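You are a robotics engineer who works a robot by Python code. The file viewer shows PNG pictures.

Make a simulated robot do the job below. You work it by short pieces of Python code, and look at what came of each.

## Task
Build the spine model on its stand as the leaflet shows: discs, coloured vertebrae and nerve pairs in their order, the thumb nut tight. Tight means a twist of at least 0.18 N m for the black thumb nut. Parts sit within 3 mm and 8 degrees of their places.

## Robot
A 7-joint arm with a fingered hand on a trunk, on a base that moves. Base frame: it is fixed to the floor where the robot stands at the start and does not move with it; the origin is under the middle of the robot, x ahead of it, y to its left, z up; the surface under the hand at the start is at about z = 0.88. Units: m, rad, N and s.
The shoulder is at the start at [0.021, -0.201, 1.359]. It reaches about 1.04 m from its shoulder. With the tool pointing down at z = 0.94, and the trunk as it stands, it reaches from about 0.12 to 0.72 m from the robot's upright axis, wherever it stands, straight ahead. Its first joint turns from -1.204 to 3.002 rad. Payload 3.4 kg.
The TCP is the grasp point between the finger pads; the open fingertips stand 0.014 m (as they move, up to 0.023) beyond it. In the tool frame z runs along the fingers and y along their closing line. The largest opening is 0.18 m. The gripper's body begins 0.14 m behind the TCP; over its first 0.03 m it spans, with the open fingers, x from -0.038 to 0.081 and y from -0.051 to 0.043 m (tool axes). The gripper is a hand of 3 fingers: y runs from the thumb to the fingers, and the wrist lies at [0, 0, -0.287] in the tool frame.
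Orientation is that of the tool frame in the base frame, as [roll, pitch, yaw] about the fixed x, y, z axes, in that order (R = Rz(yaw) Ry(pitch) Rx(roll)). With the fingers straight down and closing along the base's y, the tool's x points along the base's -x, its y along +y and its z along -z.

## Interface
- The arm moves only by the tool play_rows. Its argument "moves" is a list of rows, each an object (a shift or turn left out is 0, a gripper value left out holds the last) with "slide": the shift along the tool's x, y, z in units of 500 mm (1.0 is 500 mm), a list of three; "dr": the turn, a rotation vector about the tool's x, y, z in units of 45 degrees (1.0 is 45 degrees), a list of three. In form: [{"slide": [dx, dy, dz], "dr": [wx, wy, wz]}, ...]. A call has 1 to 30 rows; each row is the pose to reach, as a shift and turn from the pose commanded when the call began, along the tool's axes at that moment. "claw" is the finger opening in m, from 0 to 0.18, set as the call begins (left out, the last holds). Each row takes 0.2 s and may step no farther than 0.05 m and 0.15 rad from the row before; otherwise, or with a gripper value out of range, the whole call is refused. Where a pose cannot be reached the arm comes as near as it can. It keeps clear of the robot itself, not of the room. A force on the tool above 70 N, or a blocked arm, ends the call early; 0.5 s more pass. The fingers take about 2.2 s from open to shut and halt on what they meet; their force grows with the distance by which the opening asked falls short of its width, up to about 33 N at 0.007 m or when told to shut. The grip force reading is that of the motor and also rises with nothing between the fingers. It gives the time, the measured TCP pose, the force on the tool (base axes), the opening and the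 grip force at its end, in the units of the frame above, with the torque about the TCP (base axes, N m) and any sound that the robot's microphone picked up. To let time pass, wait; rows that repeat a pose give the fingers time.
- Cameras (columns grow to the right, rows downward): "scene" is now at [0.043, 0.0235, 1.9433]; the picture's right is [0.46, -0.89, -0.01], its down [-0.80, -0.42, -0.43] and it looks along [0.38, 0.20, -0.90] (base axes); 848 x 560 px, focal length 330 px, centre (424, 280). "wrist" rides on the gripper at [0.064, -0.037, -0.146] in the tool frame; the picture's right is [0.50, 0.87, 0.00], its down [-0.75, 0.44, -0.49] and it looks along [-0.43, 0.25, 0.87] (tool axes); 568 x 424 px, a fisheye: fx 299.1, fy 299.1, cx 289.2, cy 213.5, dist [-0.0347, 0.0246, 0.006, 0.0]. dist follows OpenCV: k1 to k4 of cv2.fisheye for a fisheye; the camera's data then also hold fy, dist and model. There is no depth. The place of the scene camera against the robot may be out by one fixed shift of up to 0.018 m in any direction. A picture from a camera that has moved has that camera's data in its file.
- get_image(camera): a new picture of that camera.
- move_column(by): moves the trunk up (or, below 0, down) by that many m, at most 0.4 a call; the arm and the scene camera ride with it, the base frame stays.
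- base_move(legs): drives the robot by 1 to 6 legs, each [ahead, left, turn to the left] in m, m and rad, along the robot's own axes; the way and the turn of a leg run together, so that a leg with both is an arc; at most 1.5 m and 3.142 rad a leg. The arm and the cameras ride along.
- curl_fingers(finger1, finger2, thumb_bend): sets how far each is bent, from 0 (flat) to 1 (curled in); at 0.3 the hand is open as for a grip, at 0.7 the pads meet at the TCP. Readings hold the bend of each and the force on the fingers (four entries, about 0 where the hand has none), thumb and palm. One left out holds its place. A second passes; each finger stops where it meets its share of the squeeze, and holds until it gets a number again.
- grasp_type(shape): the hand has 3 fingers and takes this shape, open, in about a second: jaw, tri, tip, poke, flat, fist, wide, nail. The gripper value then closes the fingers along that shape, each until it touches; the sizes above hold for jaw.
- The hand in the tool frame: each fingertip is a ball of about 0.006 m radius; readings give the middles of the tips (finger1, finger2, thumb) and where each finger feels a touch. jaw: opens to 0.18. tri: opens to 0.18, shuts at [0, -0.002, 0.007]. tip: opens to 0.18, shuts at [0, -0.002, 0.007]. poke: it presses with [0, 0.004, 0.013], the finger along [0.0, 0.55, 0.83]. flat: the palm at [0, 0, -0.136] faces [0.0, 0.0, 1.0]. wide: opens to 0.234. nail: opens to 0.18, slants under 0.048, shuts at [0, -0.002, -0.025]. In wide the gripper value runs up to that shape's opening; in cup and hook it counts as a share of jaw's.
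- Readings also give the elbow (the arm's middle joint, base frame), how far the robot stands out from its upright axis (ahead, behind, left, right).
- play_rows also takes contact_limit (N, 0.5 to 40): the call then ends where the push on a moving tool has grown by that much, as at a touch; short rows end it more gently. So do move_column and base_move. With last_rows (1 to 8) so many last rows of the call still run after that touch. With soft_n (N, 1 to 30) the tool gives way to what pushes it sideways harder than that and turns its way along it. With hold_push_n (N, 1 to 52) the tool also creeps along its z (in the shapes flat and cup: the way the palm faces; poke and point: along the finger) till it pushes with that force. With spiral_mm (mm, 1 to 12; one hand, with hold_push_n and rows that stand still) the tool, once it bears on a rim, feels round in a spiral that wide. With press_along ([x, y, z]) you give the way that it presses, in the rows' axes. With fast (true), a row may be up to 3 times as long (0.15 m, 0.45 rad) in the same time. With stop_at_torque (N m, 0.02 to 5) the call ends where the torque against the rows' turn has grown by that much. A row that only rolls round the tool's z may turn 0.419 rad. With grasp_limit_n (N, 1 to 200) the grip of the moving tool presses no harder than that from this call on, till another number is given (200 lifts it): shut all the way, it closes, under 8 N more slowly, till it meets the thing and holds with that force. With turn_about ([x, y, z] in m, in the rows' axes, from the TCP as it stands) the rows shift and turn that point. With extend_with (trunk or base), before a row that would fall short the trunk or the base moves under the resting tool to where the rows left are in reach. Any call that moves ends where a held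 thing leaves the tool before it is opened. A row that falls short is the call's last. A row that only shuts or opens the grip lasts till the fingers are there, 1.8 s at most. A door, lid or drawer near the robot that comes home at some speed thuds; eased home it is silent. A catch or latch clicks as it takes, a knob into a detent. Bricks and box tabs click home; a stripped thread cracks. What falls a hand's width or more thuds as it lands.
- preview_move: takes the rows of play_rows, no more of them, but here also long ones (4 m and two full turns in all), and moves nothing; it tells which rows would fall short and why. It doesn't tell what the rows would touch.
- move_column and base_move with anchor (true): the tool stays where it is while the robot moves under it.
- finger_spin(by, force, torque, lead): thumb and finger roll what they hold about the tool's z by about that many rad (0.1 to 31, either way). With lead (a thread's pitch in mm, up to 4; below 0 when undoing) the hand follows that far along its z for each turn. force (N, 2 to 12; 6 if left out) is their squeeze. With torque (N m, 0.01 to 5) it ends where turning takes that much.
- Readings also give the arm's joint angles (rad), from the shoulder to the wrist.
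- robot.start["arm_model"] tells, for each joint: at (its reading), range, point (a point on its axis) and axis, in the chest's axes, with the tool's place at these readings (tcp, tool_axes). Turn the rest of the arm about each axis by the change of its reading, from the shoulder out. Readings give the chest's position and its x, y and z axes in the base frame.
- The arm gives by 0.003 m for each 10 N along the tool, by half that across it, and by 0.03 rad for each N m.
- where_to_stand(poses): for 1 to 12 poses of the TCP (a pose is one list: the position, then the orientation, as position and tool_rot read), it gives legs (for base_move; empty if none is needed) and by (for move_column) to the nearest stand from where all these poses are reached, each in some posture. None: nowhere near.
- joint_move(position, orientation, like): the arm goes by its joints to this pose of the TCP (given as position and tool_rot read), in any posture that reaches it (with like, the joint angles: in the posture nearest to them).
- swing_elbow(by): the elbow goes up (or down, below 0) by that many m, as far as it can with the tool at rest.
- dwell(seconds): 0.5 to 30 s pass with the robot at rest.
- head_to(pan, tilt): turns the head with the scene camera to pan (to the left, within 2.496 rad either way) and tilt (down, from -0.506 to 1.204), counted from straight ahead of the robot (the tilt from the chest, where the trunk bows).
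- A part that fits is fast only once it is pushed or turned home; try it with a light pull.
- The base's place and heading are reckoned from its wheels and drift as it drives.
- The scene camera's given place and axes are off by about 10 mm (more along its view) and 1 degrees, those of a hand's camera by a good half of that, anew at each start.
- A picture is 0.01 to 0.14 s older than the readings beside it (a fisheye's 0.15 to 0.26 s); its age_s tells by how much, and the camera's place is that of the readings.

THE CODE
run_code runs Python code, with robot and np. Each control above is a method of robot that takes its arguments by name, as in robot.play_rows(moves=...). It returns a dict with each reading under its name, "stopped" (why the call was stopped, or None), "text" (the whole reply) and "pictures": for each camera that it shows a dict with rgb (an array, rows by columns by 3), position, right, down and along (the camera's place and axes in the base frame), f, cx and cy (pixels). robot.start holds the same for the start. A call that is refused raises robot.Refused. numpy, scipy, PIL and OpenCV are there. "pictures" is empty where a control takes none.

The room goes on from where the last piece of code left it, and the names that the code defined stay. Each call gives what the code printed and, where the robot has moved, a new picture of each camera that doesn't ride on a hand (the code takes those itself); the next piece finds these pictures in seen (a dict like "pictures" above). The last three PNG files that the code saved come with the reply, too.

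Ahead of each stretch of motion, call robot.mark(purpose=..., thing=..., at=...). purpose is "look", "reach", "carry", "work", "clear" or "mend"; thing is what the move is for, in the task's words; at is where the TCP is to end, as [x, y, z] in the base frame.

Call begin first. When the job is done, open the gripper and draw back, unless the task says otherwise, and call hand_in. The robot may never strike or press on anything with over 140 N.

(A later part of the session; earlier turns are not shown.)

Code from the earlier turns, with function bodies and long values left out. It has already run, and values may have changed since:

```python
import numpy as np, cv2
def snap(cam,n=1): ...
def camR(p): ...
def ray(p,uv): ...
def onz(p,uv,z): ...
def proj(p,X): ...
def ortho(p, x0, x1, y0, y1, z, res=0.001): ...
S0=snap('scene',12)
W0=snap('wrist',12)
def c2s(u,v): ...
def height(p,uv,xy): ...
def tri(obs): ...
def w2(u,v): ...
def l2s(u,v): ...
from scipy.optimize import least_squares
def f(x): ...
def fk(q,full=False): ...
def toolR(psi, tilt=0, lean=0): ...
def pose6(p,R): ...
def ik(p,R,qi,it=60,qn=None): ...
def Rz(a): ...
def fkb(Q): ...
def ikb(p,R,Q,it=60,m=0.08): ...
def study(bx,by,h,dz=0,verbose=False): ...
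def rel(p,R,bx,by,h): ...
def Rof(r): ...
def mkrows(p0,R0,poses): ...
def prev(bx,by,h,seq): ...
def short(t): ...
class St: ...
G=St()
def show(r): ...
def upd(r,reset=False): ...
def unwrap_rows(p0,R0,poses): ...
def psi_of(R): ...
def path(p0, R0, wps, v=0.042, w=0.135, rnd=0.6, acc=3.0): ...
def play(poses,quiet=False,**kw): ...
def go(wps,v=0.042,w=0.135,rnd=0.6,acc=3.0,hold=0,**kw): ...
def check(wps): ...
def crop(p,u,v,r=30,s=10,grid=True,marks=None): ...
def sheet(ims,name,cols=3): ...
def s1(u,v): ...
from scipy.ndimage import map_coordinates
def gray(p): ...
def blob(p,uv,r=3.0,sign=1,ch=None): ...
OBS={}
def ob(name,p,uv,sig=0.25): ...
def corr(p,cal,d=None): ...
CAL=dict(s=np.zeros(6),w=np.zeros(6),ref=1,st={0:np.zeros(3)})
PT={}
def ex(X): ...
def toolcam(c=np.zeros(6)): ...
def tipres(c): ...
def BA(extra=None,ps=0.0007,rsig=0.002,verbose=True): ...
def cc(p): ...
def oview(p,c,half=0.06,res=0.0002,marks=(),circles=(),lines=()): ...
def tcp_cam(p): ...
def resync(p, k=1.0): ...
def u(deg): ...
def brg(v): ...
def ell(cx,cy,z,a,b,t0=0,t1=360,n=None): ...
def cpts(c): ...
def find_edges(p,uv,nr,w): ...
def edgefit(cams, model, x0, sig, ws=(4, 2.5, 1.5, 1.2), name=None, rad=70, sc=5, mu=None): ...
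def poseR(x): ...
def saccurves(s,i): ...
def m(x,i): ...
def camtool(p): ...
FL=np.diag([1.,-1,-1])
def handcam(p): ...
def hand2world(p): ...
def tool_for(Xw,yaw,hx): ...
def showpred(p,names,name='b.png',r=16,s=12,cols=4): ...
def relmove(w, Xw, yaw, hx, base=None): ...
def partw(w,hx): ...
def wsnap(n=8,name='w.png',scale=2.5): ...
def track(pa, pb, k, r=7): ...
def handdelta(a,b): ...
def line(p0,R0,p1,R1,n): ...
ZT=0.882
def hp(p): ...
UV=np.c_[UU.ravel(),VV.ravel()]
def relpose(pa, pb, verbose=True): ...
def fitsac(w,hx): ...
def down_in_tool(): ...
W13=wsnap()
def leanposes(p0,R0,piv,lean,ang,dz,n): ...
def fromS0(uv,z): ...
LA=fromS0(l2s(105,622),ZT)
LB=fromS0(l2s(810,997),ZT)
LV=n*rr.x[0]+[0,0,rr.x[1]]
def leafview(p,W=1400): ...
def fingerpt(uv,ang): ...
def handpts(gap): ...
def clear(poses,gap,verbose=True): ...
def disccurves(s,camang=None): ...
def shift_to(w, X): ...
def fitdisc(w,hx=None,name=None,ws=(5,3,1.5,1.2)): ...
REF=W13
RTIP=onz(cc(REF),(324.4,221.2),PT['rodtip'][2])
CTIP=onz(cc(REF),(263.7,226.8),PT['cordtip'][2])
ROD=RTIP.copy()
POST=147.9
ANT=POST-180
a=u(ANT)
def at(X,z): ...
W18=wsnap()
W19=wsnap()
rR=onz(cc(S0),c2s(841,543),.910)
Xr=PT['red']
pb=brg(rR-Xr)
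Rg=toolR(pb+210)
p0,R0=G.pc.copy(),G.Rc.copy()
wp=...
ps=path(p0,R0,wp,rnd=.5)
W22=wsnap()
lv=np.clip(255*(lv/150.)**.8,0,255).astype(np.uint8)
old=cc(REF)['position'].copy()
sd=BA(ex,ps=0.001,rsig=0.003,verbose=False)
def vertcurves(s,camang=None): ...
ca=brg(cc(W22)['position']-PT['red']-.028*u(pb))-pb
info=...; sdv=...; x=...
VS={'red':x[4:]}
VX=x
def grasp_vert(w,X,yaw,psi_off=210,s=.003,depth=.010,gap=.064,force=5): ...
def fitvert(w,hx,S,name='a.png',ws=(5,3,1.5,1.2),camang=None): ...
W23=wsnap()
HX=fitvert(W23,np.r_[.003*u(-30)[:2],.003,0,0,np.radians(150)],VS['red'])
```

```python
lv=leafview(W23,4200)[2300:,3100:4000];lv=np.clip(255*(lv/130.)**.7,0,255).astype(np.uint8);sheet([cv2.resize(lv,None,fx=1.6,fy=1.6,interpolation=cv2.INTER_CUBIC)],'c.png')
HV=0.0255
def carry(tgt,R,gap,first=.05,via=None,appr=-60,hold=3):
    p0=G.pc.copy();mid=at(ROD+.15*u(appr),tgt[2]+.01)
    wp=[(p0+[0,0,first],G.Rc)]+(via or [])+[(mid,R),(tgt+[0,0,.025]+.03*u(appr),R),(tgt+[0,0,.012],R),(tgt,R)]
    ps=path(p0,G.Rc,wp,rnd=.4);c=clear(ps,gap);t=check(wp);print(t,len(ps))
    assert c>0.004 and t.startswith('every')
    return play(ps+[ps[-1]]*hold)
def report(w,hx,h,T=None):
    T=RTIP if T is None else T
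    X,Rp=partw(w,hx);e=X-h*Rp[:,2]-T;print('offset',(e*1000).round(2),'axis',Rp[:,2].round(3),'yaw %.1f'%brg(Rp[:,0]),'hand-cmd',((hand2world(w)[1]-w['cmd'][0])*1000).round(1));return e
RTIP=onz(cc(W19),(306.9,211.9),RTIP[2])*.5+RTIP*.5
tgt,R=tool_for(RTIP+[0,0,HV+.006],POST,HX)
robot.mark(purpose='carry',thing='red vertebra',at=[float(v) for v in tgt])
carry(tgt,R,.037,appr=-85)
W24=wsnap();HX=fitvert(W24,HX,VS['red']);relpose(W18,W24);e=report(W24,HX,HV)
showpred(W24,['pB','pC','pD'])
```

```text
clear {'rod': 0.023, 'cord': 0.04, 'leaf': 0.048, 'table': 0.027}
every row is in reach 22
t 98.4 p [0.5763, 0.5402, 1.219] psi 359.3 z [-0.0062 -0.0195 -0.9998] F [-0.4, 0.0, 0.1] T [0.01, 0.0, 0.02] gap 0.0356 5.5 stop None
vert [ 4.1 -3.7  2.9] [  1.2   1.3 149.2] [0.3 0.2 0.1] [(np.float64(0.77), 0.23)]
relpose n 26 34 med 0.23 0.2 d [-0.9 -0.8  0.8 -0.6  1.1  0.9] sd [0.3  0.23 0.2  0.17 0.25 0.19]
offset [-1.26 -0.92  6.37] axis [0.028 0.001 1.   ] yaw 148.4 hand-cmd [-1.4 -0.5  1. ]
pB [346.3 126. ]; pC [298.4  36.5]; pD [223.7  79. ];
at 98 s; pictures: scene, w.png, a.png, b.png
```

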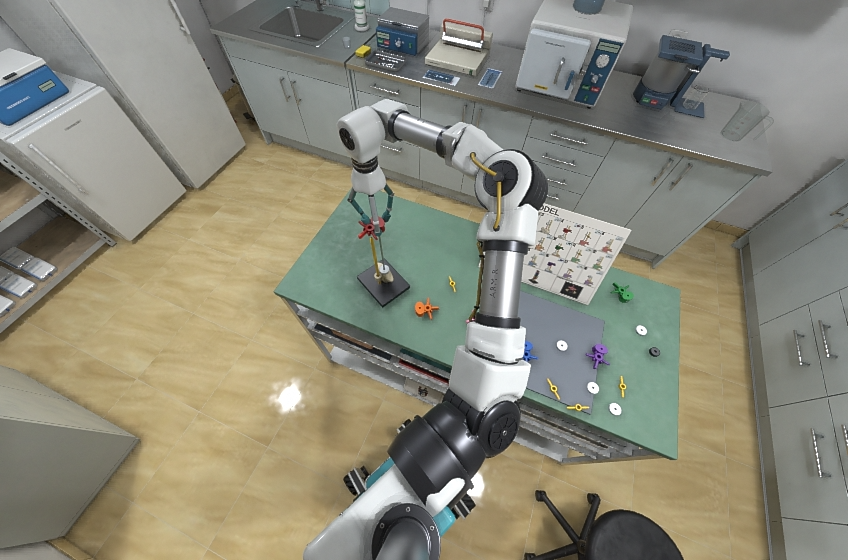

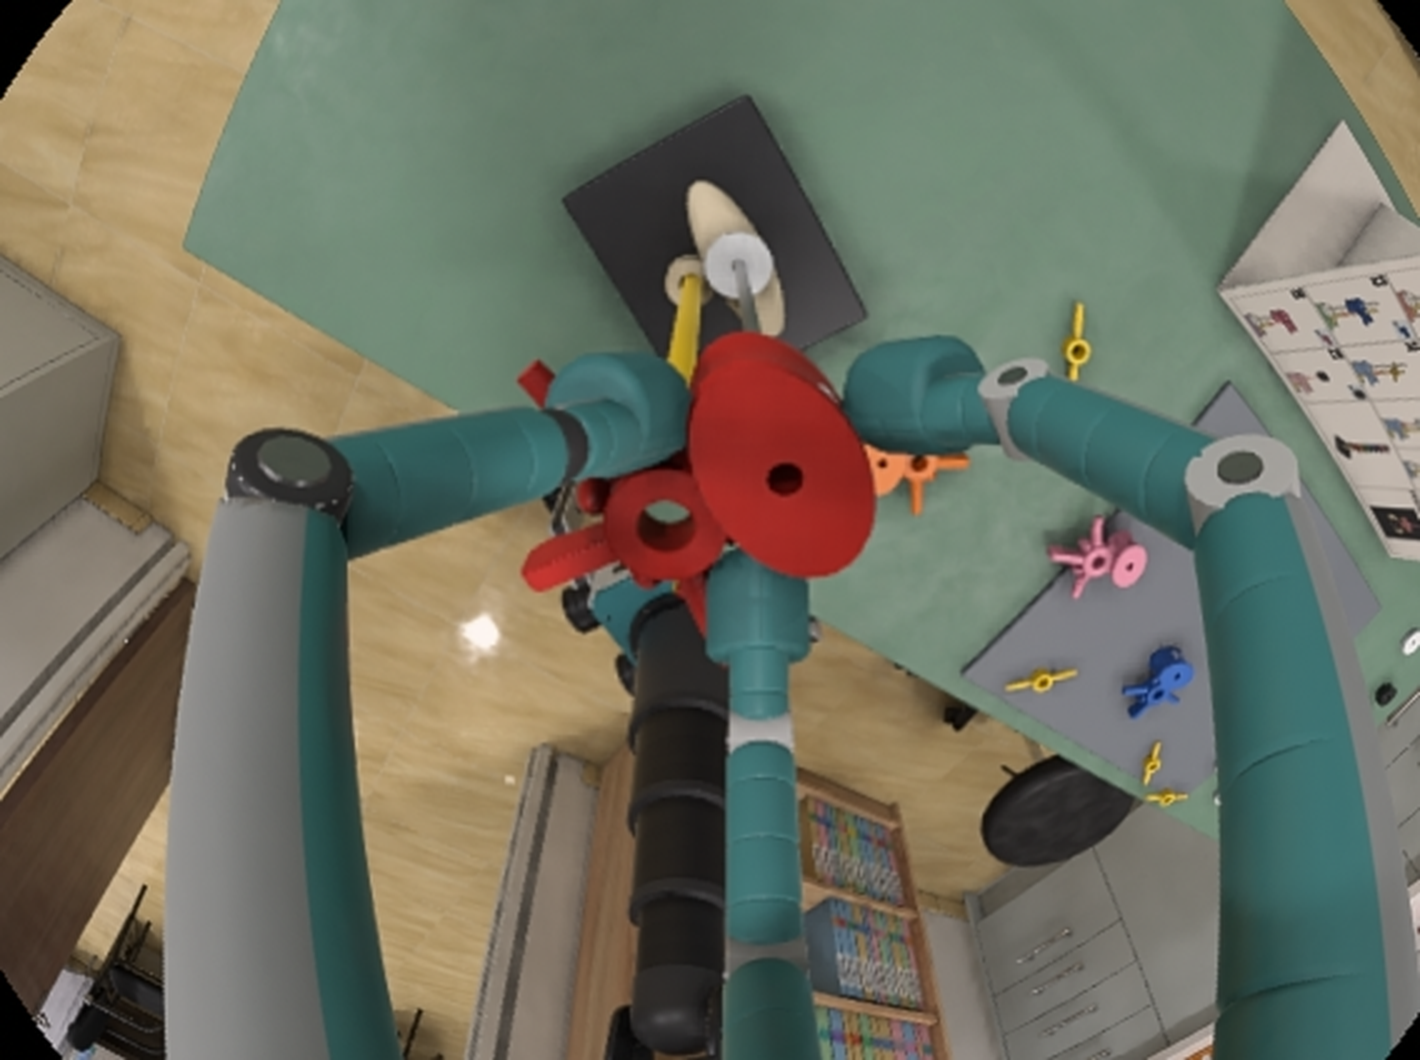

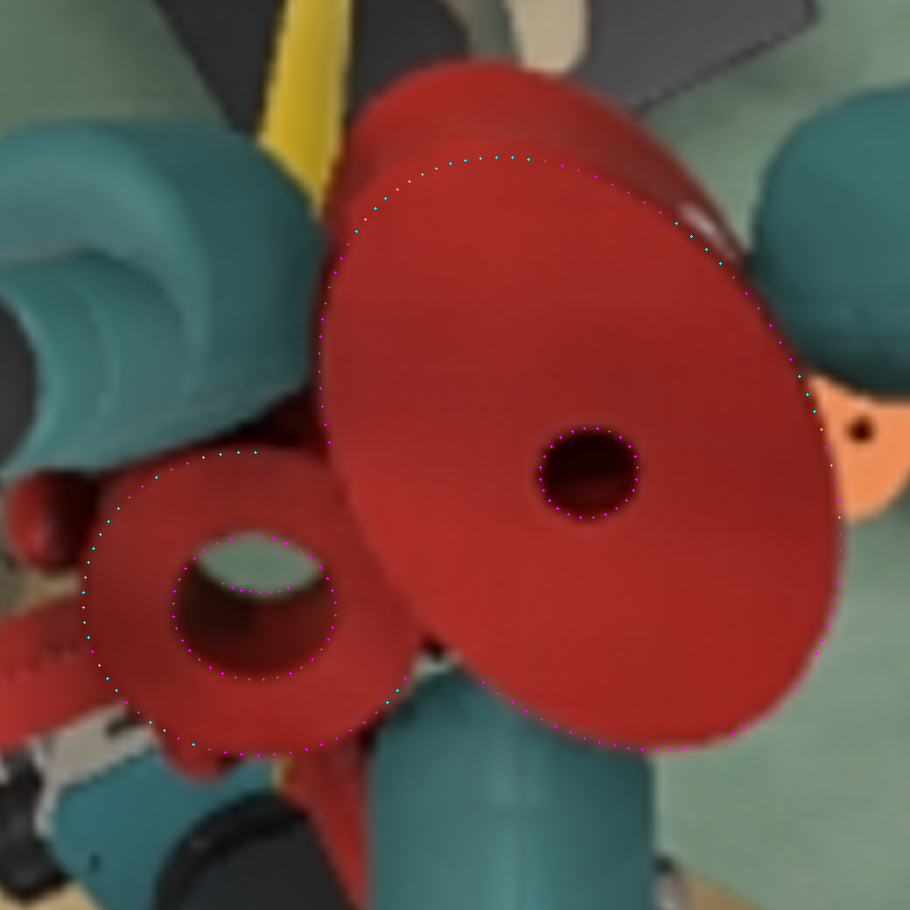

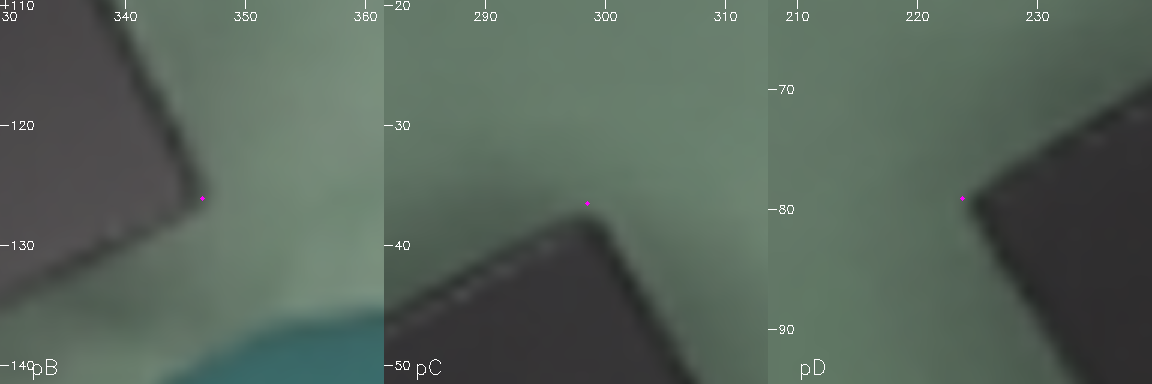

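```python
handmask=np.zeros((424,568),np.uint8)
cv2.fillPoly(handmask,[np.array([(45,424),(75,165),(195,130),(265,122),(335,122),(410,125),(530,165),(560,424),(470,424),(460,235),(365,195),(362,245),(335,275),(335,424),(275,424),(270,265),(195,245),(200,210),(155,235),(165,424)],np.int32)],1)
def depthmap(A):
    d=ray(A,UV);o=np.array(A['position']);dz=np.minimum(d[:,2],-.05)
    Xt=o+d*((ZT-o[2])/dz)[:,None];ex_=Xt[:,0]-(0.415+0.1045*(Xt[:,1]-0.91));ey=Xt[:,1]-(0.91-0.1*(Xt[:,0]-0.415))
    ont=(ex_>-.004)&(ey<.004)&(ex_<.60)&(Xt[:,1]>-.5)
    t=np.where(ont,(ZT+.004-o[2])/dz,np.minimum((0-o[2])/dz,2.2));s=np.where(ont,.015,.03)
    Xf=o+d*t[:,None];s[~ont&((np.hypot(Xf[:,0]+.057,Xf[:,1]-.25)<.45)|(Xf[:,0]<-.6)|(Xf[:,1]>1.6)|(Xf[:,1]<-.3)|(Xf[:,0]>1.3))]=.5
    Xp=o+d*((.9005-o[2])/dz)[:,None]-ROD;onp=(abs(Xp@u(POST)-.014)<.072)&(abs(Xp@u(POST+90))<.088);t[onp]=((.9005-o[2])/dz)[onp];s[onp]=.004
    s[(abs(Xp@u(POST)-.014)<.055)&(abs(Xp@u(POST+90))<.07)]=-1
    e1=LB-LA;nn=np.cross(e1,LV);tl=((LA-o)@nn)/(d@nn);Xl=o+d*tl[:,None]-LA;aa=Xl@e1/(e1@e1);bb=Xl@LV/(LV@LV)
    onl=(tl>0)&(aa>-.01)&(aa<1.01)&(bb>-.01)&(bb<1);t[onl]=tl[onl];s[onl]=.012
    return d,t,s
def relpose(pa,pb,verbose=True):
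    A=cc(pa);ia=hp(pa);ib=hp(pb);d,t,s=depthmap(A);o=np.array(A['position']);X=o+d*t[:,None];T=t.reshape(424,568)
    for rep in range(2):
        B=cc(pb);uvb=proj(B,X)
        ok=(s>0)&(np.hypot(UV[:,0]-289,UV[:,1]-213)<315)&(handmask.ravel()==0)&(uvb[:,0]>7)&(uvb[:,0]<561)&(uvb[:,1]>7)&(uvb[:,1]<417)
        ui=np.clip(np.nan_to_num(uvb),0,[567,423]).astype(int);ok&=handmask[ui[:,1],ui[:,0]]==0
        jump=(cv2.dilate(T,np.ones((9,9)))/cv2.erode(T,np.ones((9,9))))>1.25
        m=(ok.reshape(424,568)&~jump).astype(np.uint8);m=cv2.erode(m,np.ones((3,3)))
        wb=cv2.remap(ib,*[uvb[:,k].reshape(424,568).astype(np.float32) for k in(0,1)],cv2.INTER_CUBIC)
        near=(T<.9).astype(np.uint8)
        c=np.concatenate([q for q in (cv2.goodFeaturesToTrack(ia,170,.002,6,mask=m*k,blockSize=7) for k in(near,1-near)) if q is not None])
        c2,st,err=cv2.calcOpticalFlowPyrLK(ia,wb,c,None,winSize=(13,13),maxLevel=1,criteria=(3,50,.001))
        c3,st2,_=cv2.calcOpticalFlowPyrLK(wb,ia,c2,None,winSize=(13,13),maxLevel=1,criteria=(3,50,.001))
        g=(st.ravel()==1)&(np.linalg.norm(c3-c,axis=2).ravel()<.12)&(err.ravel()<14)
        c=c[g,0];c2=c2[g,0];i=c[:,1].astype(int)*568+c[:,0].astype(int);Xi=X[i]
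        Uo=np.stack([map_coordinates(uvb[:,k].reshape(424,568),c2.T[::-1],order=1) for k in(0,1)],1)
        sv=(proj(B,o+(Xi-o)*1.01)-proj(B,Xi))*100*s[i][:,None]
        gx=cv2.Sobel(ia.astype(float),cv2.CV_64F,1,0)/8;gy=cv2.Sobel(ia.astype(float),cv2.CV_64F,0,1)/8
        bx_=lambda z:cv2.boxFilter(z,-1,(13,13),normalize=False).ravel()[i]
        H=np.array([[bx_(gx*gx),bx_(gx*gy)],[bx_(gx*gy),bx_(gy*gy)]]).transpose(2,0,1)
        C=np.linalg.inv(H+np.eye(2))*(3.5*(err.ravel()[g]+1.5))[:,None,None]**2+.06**2*np.eye(2)+sv[:,:,None]*sv[:,None,:]
        Wt=np.linalg.inv(np.linalg.cholesky(C))
        f=lambda dd:np.einsum('nij,nj->ni',Wt,proj(corr(pb,CAL,dd),Xi)-Uo).ravel()
        r=least_squares(lambda dd:np.r_[f(dd),dd/([.006]*3+[.002]*3)],pb.get('d',np.zeros(6)),loss='cauchy',f_scale=1.5,x_scale=.001)
        pb['d']=r.x
    sd=np.sqrt(np.diag(np.linalg.inv(r.jac.T@r.jac)));K=t[i]<.9;e=abs(f(r.x)).reshape(-1,2)
    if verbose: print('relpose n',K.sum(),(~K).sum(),'med',np.median(e[K]).round(2),np.median(e[~K]).round(2),'d',(r.x*1000).round(1),'sd',(sd*1000).round(2))
REF=W19;RTIP=onz(cc(W19),(306.9,211.9),1.1916);CTIP=onz(cc(W19),(259.3,217.5),1.1718);print(RTIP,CTIP,brg(CTIP-RTIP))
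HD18=fitdisc(W18,np.array([-.001,-.0023,-.0048,0,0,0]));HD19=fitdisc(W19,HD18);report(W19,HD19,0)
relpose(W19,W18);report(W18,HD18,.008);print(proj(cc(W18),CTIP))
relpose(W18,W24);report(W24,HX,HV)
relpose(W19,W24);e=report(W24,HX,HV)
w=dict(W13);w.pop('sp',None);relpose(W19,w);print(onz(cc(w),(324.4,221.2),1.1916)-RTIP,onz(cc(w),(263.7,226.8),1.1718)-CTIP)
```

```text
[0.58103098 0.53698331 1.1916    ] [0.55706756 0.5517419  1.1718    ] 148.37190681062359
disc [-0.8 -2.3 -4.7] [1.2 0.9] [0.5 0.5] [(np.float64(0.81), 0.19)]
disc [-0.9 -2.3 -4.7] [1.3 0.2] [0.5 0.5] [(np.float64(0.73), 0.22)]
offset [ -0.24  -0.59 -22.91] axis [ 0.004 -0.022  1.   ] yaw -2.4 hand-cmd [ 0.  -0.4  0.2]
relpose n 102 76 med 0.64 0.66 d [-1.3  0.3  1.4 -0.2  0.1 -0.2] sd [0.31 0.29 0.08 0.14 0.2  0.11]
offset [-0.7   0.14  4.86] axis [ 0.015 -0.019  1.   ] yaw -2.4 hand-cmd [ 0.  -0.2 -0.1]
[265.24258992 189.32030557]
relpose n 109 89 med 0.57 0.74 d [-0.4  0.3  1.1  0.3  1.3  0.1] sd [0.17 0.23 0.11 0.13 0.11 0.08]
offset [-0.68 -0.69  5.61] axis [0.029 0.    1.   ] yaw 148.4 hand-cmd [-0.5 -0.3  0.3]
relpose n 89 71 med 0.63 0.66 d [ 0.3 -0.   1.3  0.2  0.8  0.2] sd [0.39 0.35 0.12 0.18 0.24 0.14]
offset [-0.75 -1.02  5.61] axis [ 0.029 -0.001  1.   ] yaw 148.5 hand-cmd [-0.6 -0.7  0.3]
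relpose n 88 100 med 0.59 0.72 d [ 1.5 -2.4  1.6 -0.2 -0.5 -0.2] sd [0.18 0.11 0.09 0.07 0.12 0.08]
[-0.000501  -0.0001691  0.       ] [ 1.75729036e-04 -5.66162206e-05  0.00000000e+00]
at 98 s; pictures: none, as the robot has not moved
```

```python
def thread(e,depth,ax=None,h=0,lim=2.5):
    p0=G.pc.copy();R0=G.Rc.copy();c=-np.array([e[0],e[1],0]);gap=e[2];ps=[]
    zs=[min(.001,gap/4),gap*.5,gap-.0005,gap+.0015,gap+.004,gap+.008];z=zs[-1]
    while z<gap+depth-.001: z=min(z+.005,gap+depth);zs.append(z)
    for z in zs:
        s=np.clip((z-gap-.003)/max(h,.01),0,1);cc_=c-(np.r_[ax[:2],0]*h*.5*s if ax is not None else 0)
        ps.append((p0+cc_+[0,0,-z],R0))
    return play(ps,contact_limit=lim)
robot.mark(purpose='carry',thing='red vertebra',at=[0.578,0.54,1.0])
r=thread(np.array([-.0007,-.0008,.0056]),.05,partw(W24,HX)[1][:,2],HV);print(r['finger forces'])
W25=wsnap()
```

```text
t 101.9 p [0.5769, 0.541, 1.1641] psi 359.3 z [-0.0063 -0.0215 -0.9997] F [0.7, 0.4, -0.5] T [0.03, -0.02, 0.0] gap 0.0356 4.9 stop None
[5.2, 3.4, 0.0, 0.0, 3.2, 0.0]
at 102 s; pictures: scene, w.png
```

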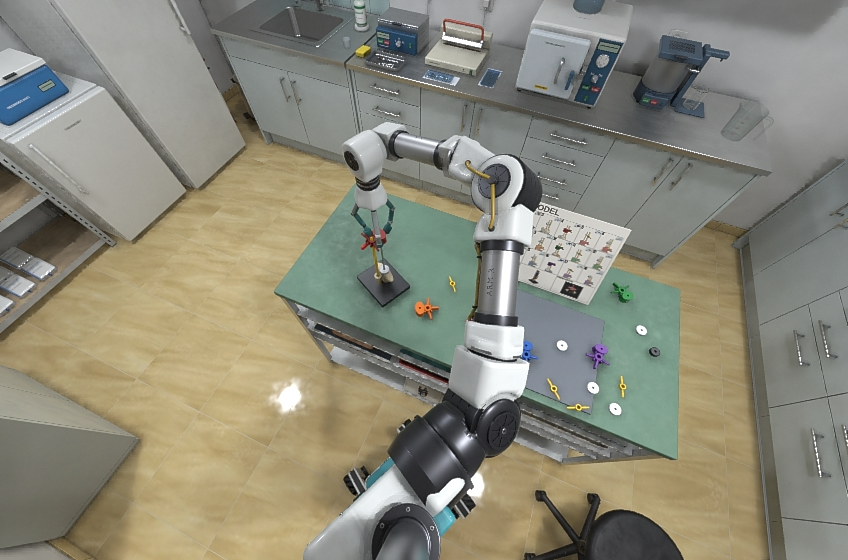

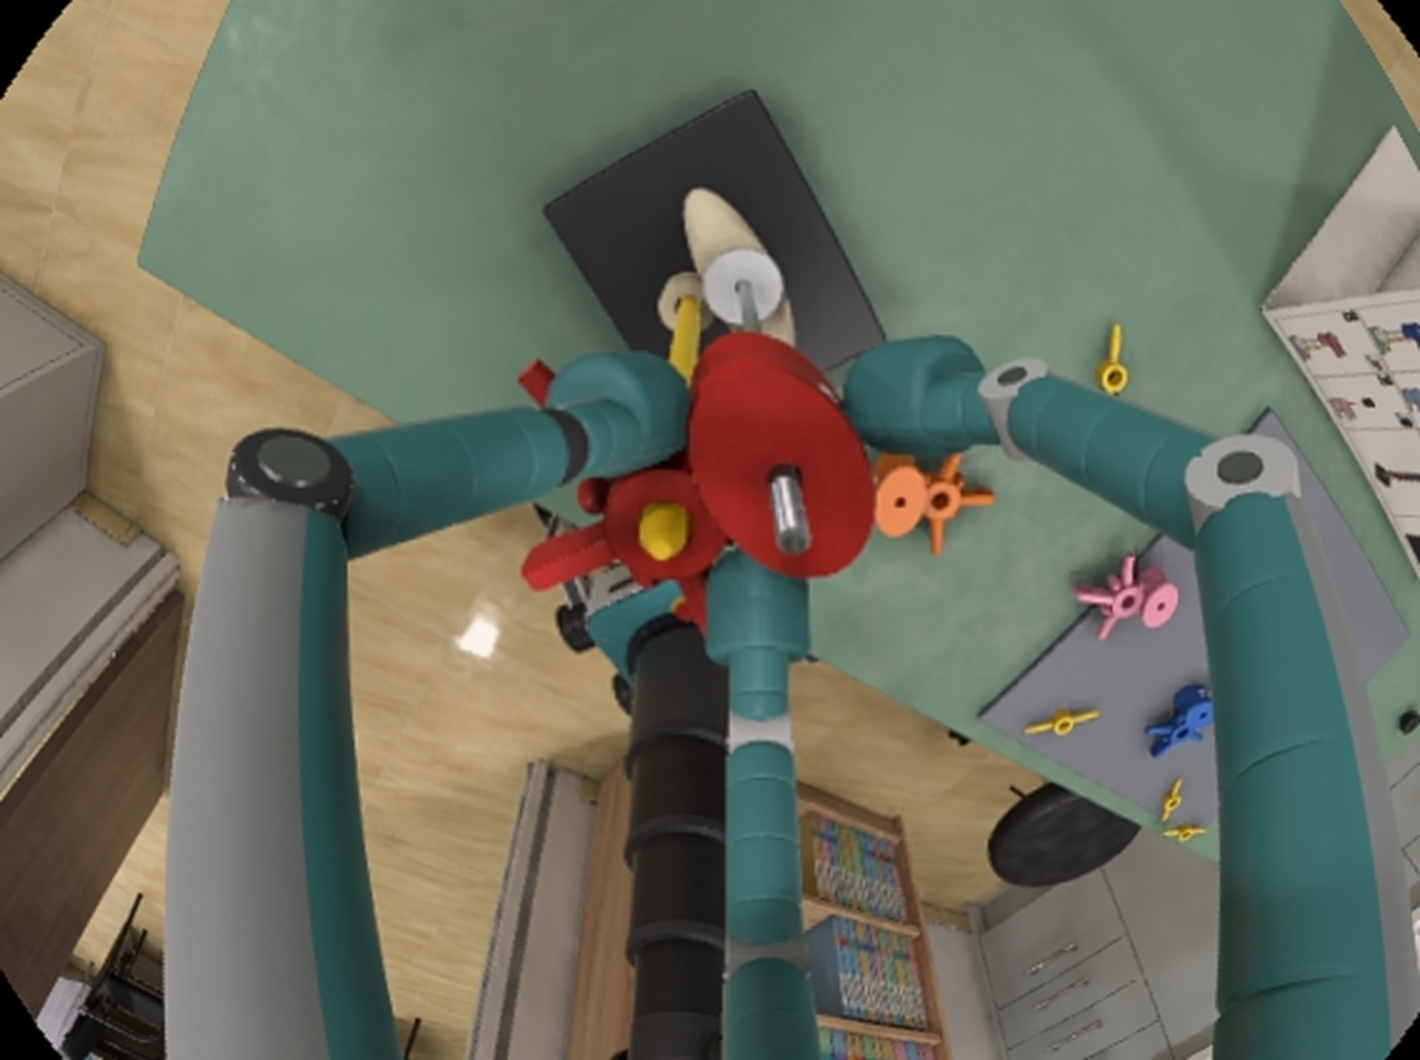

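```python
def slide_down(piv,lean,ang,zend,gap,grip=2,lim=4,z1=1.07):
    ps=leanposes(G.pc,G.Rc,piv,lean,ang,z1-G.pc[2],12);pe,Re=ps[-1];D=pe[2]-zend
    zs=list(np.arange(.012,D-.012,.012))+[D-.009,D-.006,D-.003,D]
    ps+=[(pe-[0,0,z],Re) for z in zs]
    c=clear(ps,gap);t=check([ps[5],ps[11],ps[-1]]);print(t);assert t.startswith('every')
    r=play(ps,contact_limit=lim,grasp_limit_n=grip);print(r['finger forces'],r['fingertips']);return r
r=slide_down([.0041,.0037,.007],ANT,21.8,.987,.036)
W26=wsnap()
```

```text
clear {'rod': 0.005, 'cord': 0.011, 'leaf': 0.306, 'table': 0.084}
every row is in reach
time_s: 109.9
position: [0.5795, 0.5405, 0.9922]
tool_rot: [-2.956, 0.325, 0.025]
ft_force: [1.8, -0.1, 0.4]
wrist_torque: [-0.01, -0.02, 0.0]
finger_gap: 0.0374
finger_force: 2.1
shape: jaw
bend: [0.61, 0.61, 0.63]
finger forces: [2.8, 1.5, 0.1, 0.1, 1.2, 0.0]
fingertips: [[0.023, 0.0143, 0.0076], [-0.0223, 0.013, 0.0063], [0.0, -0.0244, 0.0067]]
touch: [[0.0188, 0.0116, 0.0074], [-0.0184, 0.0127, 0.006], [0.0031, -0.0202, 0.0054]]
joint angles: [-1.133, 2.276, 0.34, 1.197, -0.426, 1.028, -0.89]
elbow: [0.5018, 0.2188, 1.4382]
joints allow a turn about the tool's z of: [4.189, -2.094]
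trunk travel left (down, up): [-0.462, 0.08]
robot x, y, heading: [-0.0567, 0.2534, 1.008]
stands out: [0.674, 0.284, 0.259, 0.6]
chest position: [-0.0463, 0.2493, 1.3566]
chest axes: [[0.5309, 0.8474, -0.0062], [-0.8474, 0.5309, 0.0057], [0.0082, 0.0023, 1.0]]
head pan, tilt: [-0.719, 1.051]
stopped in row 22: the force on the tool changed by as much as was asked; the commanded pose now lies on the row's line, as far along as the tool got
t 109.9 p [0.5795, 0.5405, 0.9922] psi 1.4 z [-0.3183  0.1766 -0.9314] F [1.8, -0.1, 0.4] T [-0.01, -0.02, 0.0] gap 0.0374 2.1 stop stopped in row 22: the force on the tool changed by as much as was asked; the commanded pose now lies on the row's line, as far along as the tool got
[2.8, 1.5, 0.1, 0.1, 1.2, 0.0] [[0.023, 0.0143, 0.0076], [-0.0223, 0.013, 0.0063], [0.0, -0.0244, 0.0067]]
at 110 s; pictures: scene, w.png
```

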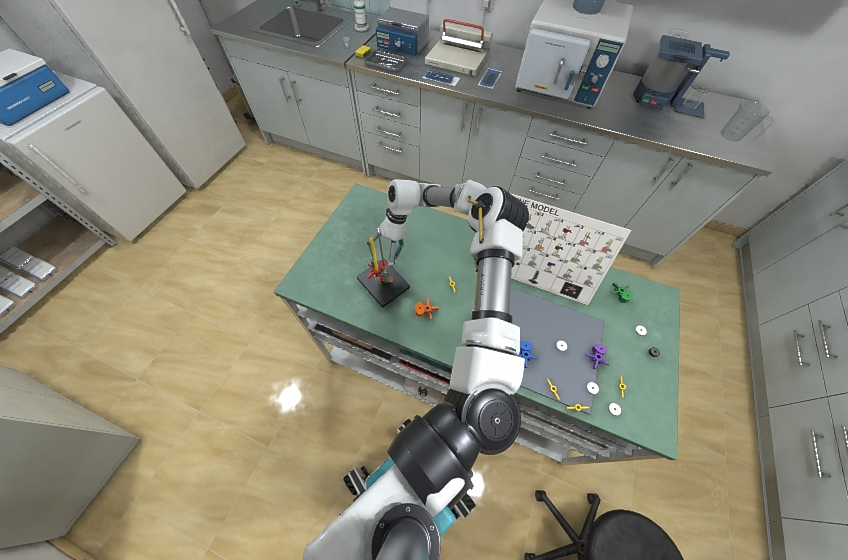

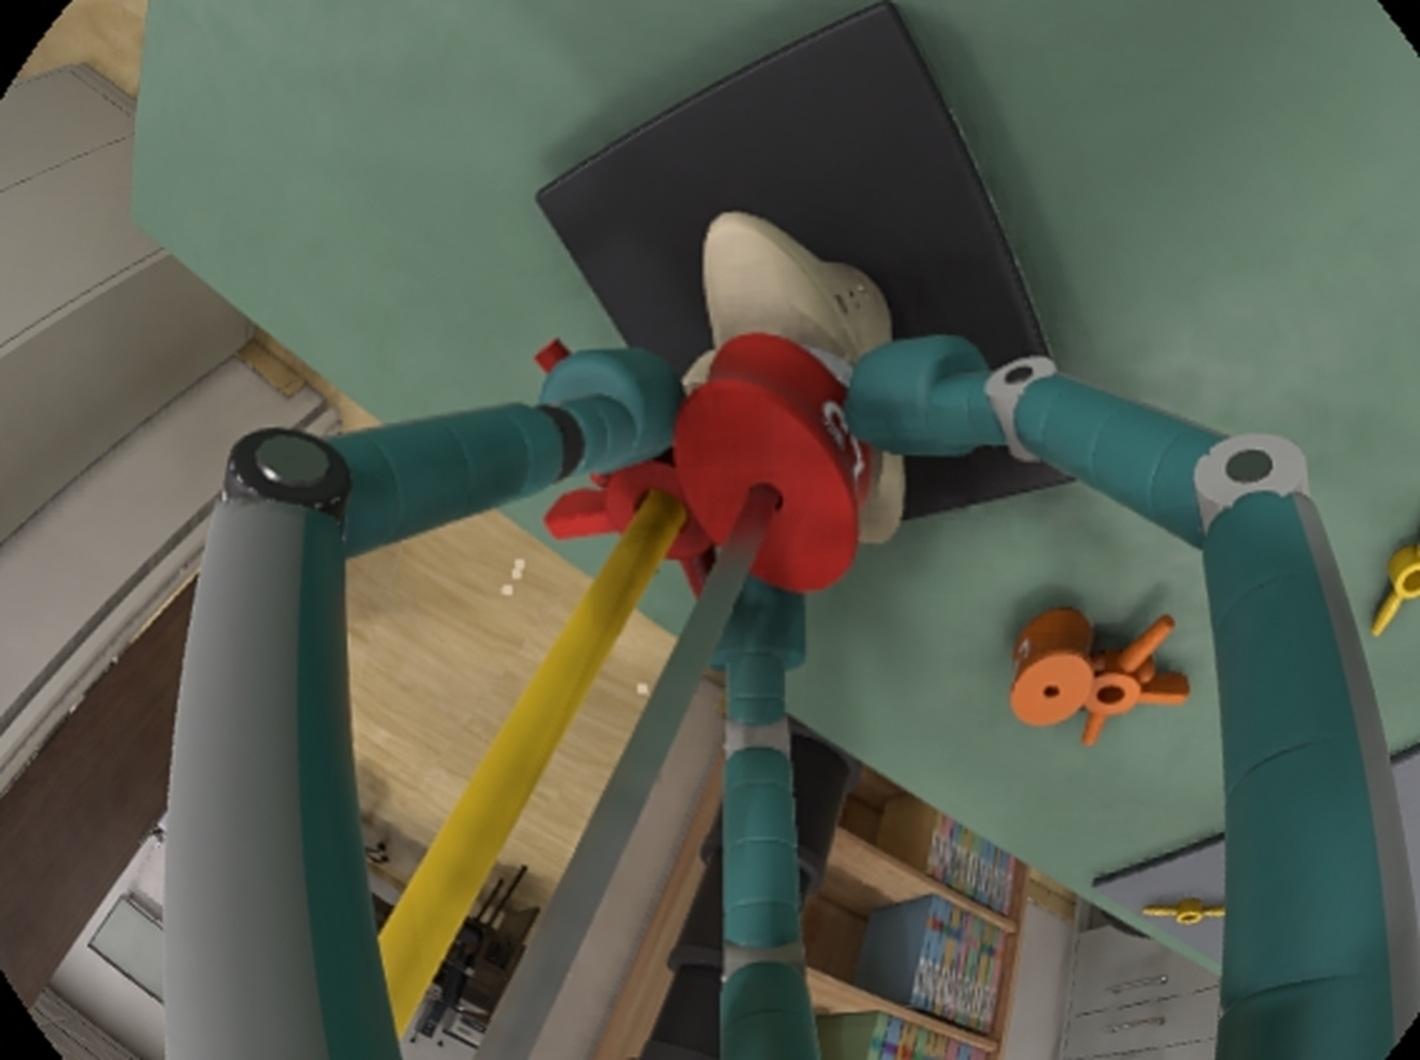

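```python
print(height(cc(W26),w2(765,499),RTIP[:2]))
ROD=RTIP.copy();CORD=CTIP.copy();POST=148.1;ANT=POST-180;a=u(ANT)
N=PT['n1'];p0,R0=G.pc.copy(),G.Rc.copy()
wp=[(p0+[0,0,.015]+.012*a,R0),(p0+[0,0,.03]+.1*a,R0),(at(N+[.01,.06,0],.985),toolR(385)),(at(N,.935),toolR(390))]
ps=path(p0,R0,wp,rnd=.5);clear(ps,.07);print(check(wp),len(ps))
robot.mark(purpose='clear',thing='red vertebra',at=[float(v) for v in wp[1][0]])
play([(p0,R0)],claw=0.066)
robot.mark(purpose='reach',thing='nerve pair 1',at=[float(N[0]),float(N[1]),.895])
play(ps+[ps[-1]]*2)
W27=wsnap()
sheet([oview(cc(W27),at(N,.888),.045,.0001)],'a.png')
lv=leafview(W23,4200)[2300:,3100:4000];lv=np.clip(255*(lv/130.)**.7,0,255).astype(np.uint8);sheet([cv2.resize(lv,None,fx=1.6,fy=1.6,interpolation=cv2.INTER_CUBIC)],'c.png')
```

```text
[0.58103094 0.53698354 0.99867139]
clear {'rod': 0.011, 'cord': 0.025, 'leaf': 0.101, 'table': 0.04}
every row is in reach 11
t 111.3 p [0.5794, 0.5406, 0.9925] psi 1.4 z [-0.3201  0.1785 -0.9304] F [0.1, 0.4, -0.1] T [0.02, 0.0, 0.02] gap 0.0659 0.0 stop None
t 114.8 p [0.6426, 0.2982, 0.9367] psi 30.0 z [-0.0023 -0.002  -1.    ] F [0.1, -0.1, 0.4] T [0.03, 0.02, 0.0] gap 0.0659 0.1 stop None
at 115 s; pictures: scene, w.png, a.png, c.png
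```

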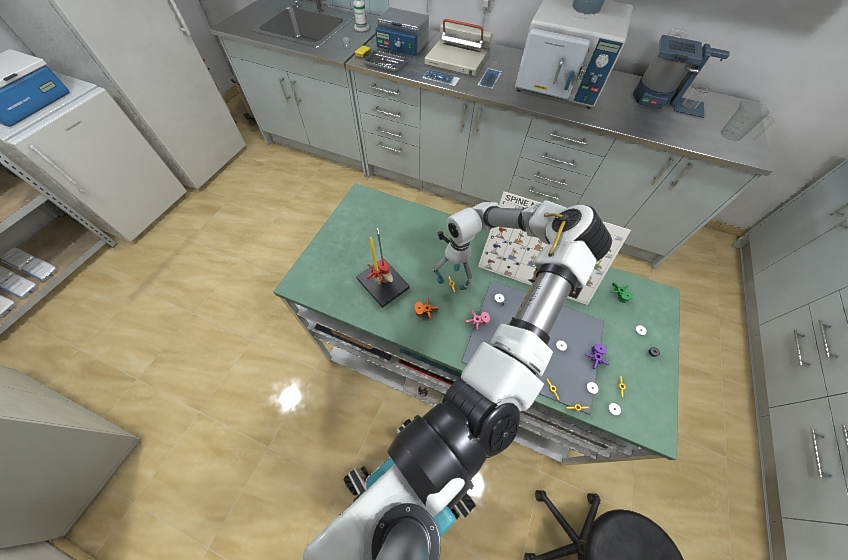

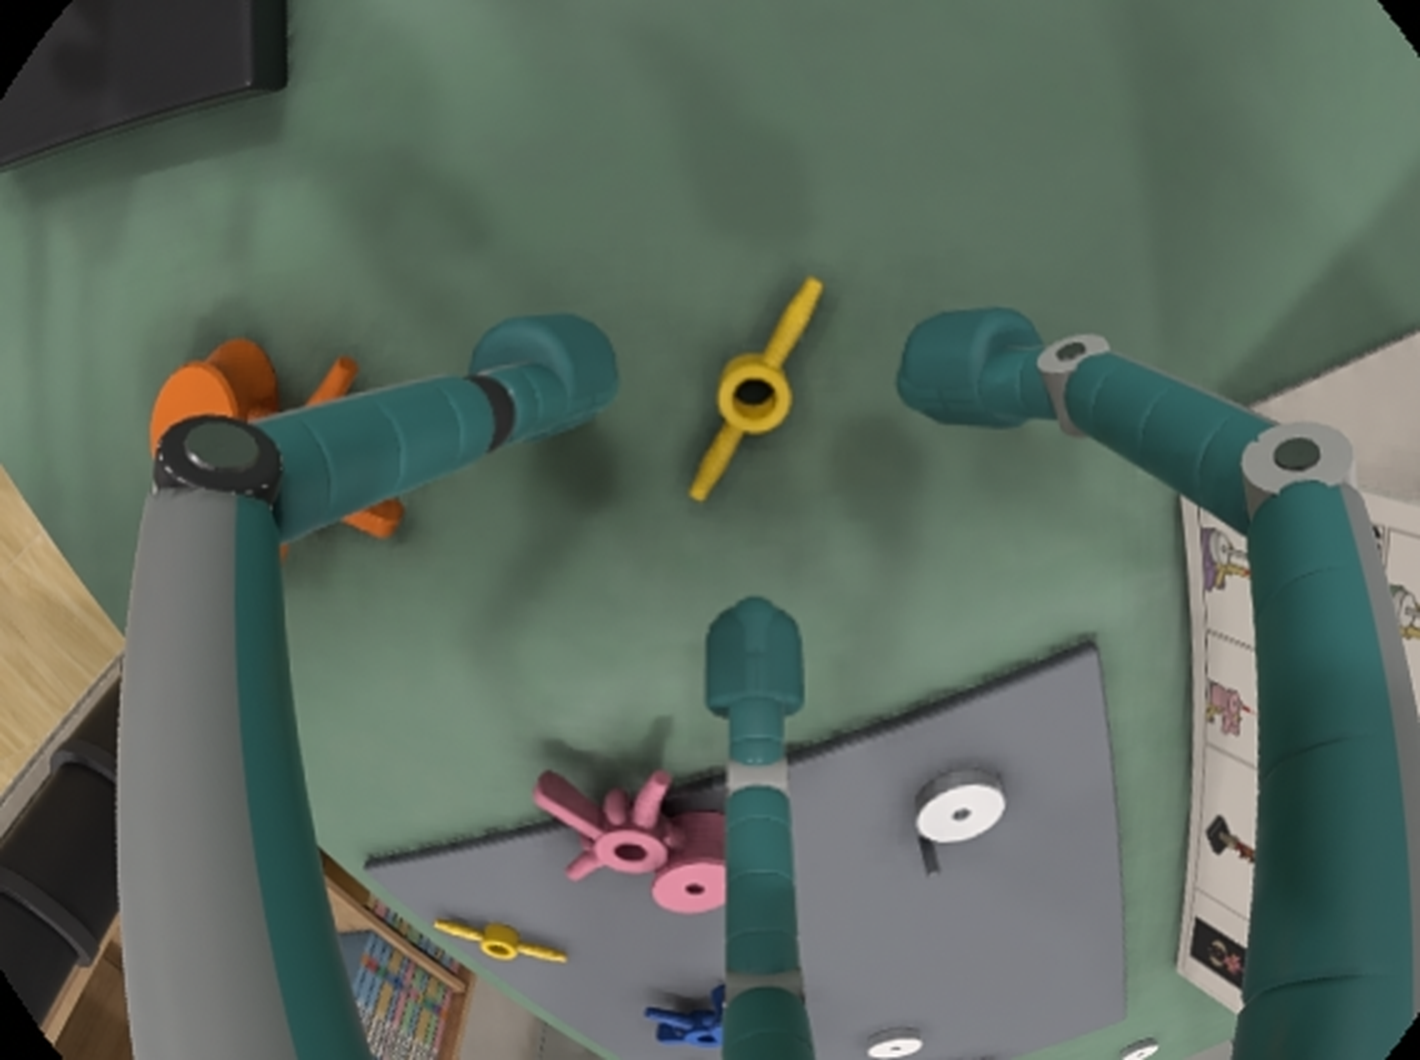

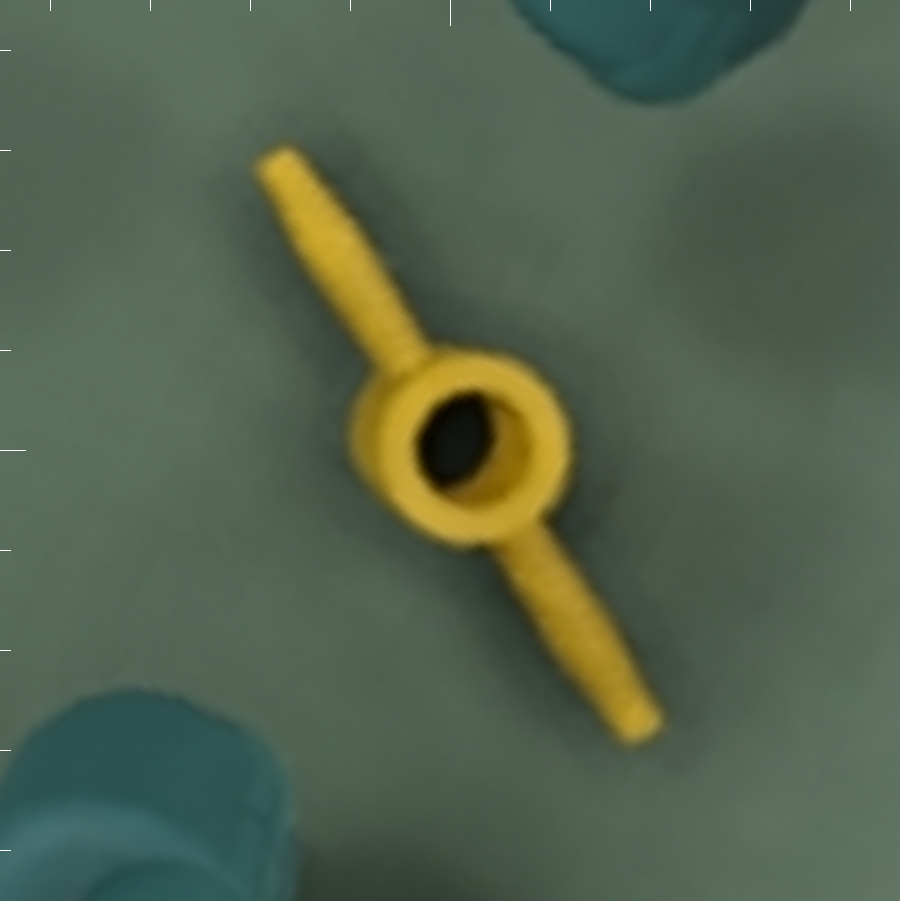

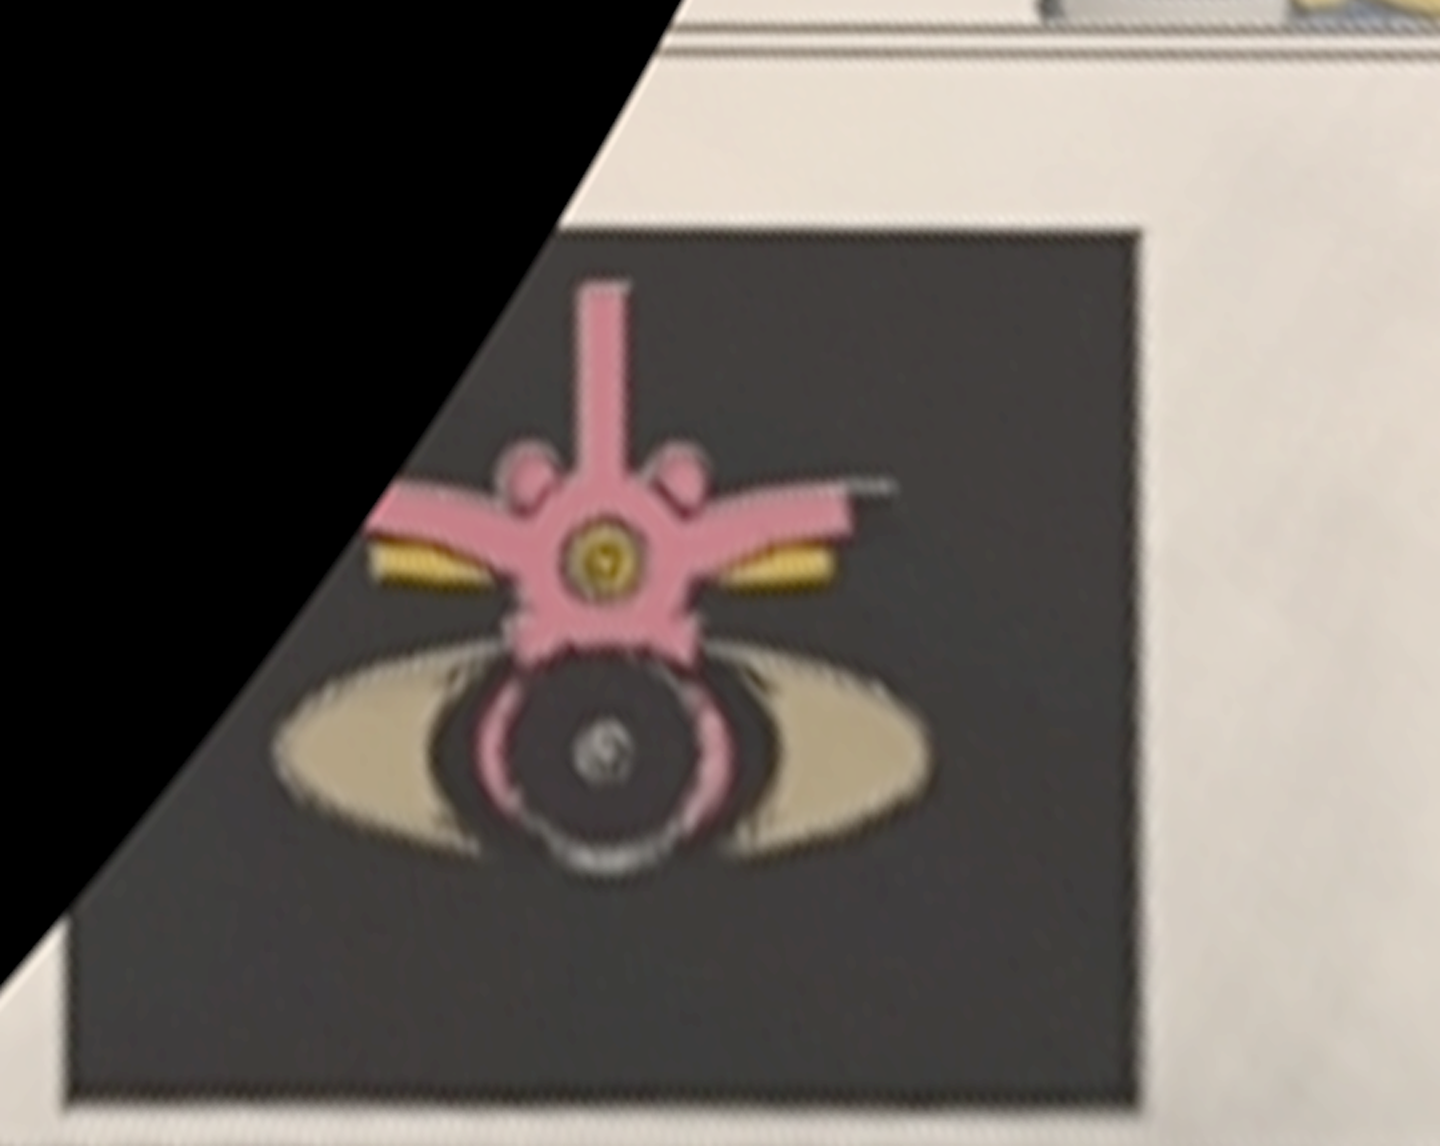

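```python
def seg(x0,x1,y,z,n): return ('l',x0,x1,y,z,0,0,0,n)
_cp=cpts
def cpts(c):
    if c[0]=='l':
        _,x0,x1,y,z,dy,_,_,n=c;s=(np.arange(n)+.5)/n
        return np.c_[x0+(x1-x0)*s,np.full(n,y),np.full(n,z)],np.tile([1.,0,0],(n,1))
    if c[0]=='p': return c[1],c[2]
    return _cp(c)
# nerve frame: origin at the ring's top centre, x along the arms
def nervecurves(s,cam):
    ro,ri,h,za,ra=s;ca=brg(cam)
    cs=[ell(0,0,0,ro,ro,ca+75,ca+285,36),ell(0,0,0,ri,ri,0,360,36),ell(0,0,-h,ri,ri,ca+140,ca+220,10),ell(0,0,-h,ro,ro,ca-20,ca+20,6)]
    for sg in(-1,1):
        xs=sg*np.arange(.014,.0325,.001);rr=ra*np.interp(abs(xs),[.01,.022,.034],[.88,1.08,.7])
        C=np.c_[xs,0*xs,za+0*xs];n=np.cross([1.,0,0],cam-C);n/=np.linalg.norm(n,axis=1,keepdims=True)
        for k in(-1,1): cs.append(('p',C+k*rr[:,None]*n,np.tile([1.,0,0],(len(xs),1))))
    return cs
def fitnerve_table(w,N,yaw,free=False):
    c=cc(w)
    def m(x,i): return Rz(x[3]),x[:3],nervecurves(x[4:],Rz(-x[3])@(c['position']-x[:3]))
    x,sdv,info=edgefit([c],m,np.r_[N,np.radians(yaw),NS],[.003,.003,.0003,.05]+([.001,.001,.002,.002,.0005] if free else [1e-5]*5),ws=(5,3,1.5,1.2),name='a.png',rad=55,sc=9)
    print('nerve',x[:3].round(4),np.degrees(x[3]).round(1),x[4:].round(4),info);return x
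NS=np.array([.0097,.006,.009,-.0045,.0029])
ob('n1',W27,(301.8,159.2),.3);ob('d2',W27,blob(W27,w2(961,814),4.5),.2);ob('pink',W27,blob(W27,w2(695,889),4.5),.25);ob('n2',W27,w2(498,948),.5);ob('d3',W27,blob(W27,w2(896,1048),2.5),.4)
x=fitnerve_table(W27,at(N,.8912),32,True);NS=x[4:];NX=x
c=at(CORD,1.2)
for tl in (19,):
    print(check([(at(N,.9),toolR(392)),(at(CORD+.15*u(-70),1.22),toolR(418)),(c,toolR(418)),(at(c,1.15),toolR(418)),(at(c,1.07),toolR(418,tl,POST)),(at(c,1.0),toolR(418,tl,POST))]))
    clear([(at(c,z)+.012*np.sin(np.radians(tl))*u(POST),toolR(418,tl,POST)) for z in np.arange(1,1.08,.005)],.02)
```

```text
nerve [0.6446 0.2961 0.8912] 32.7 [ 0.0092  0.0057  0.0114 -0.0055  0.0029] [(np.float64(1.0), 0.14)]
every row is in reach
clear {'rod': 0.017, 'cord': 0.002, 'leaf': 0.379, 'table': 0.1}
at 115 s; pictures: scene, a.png
```

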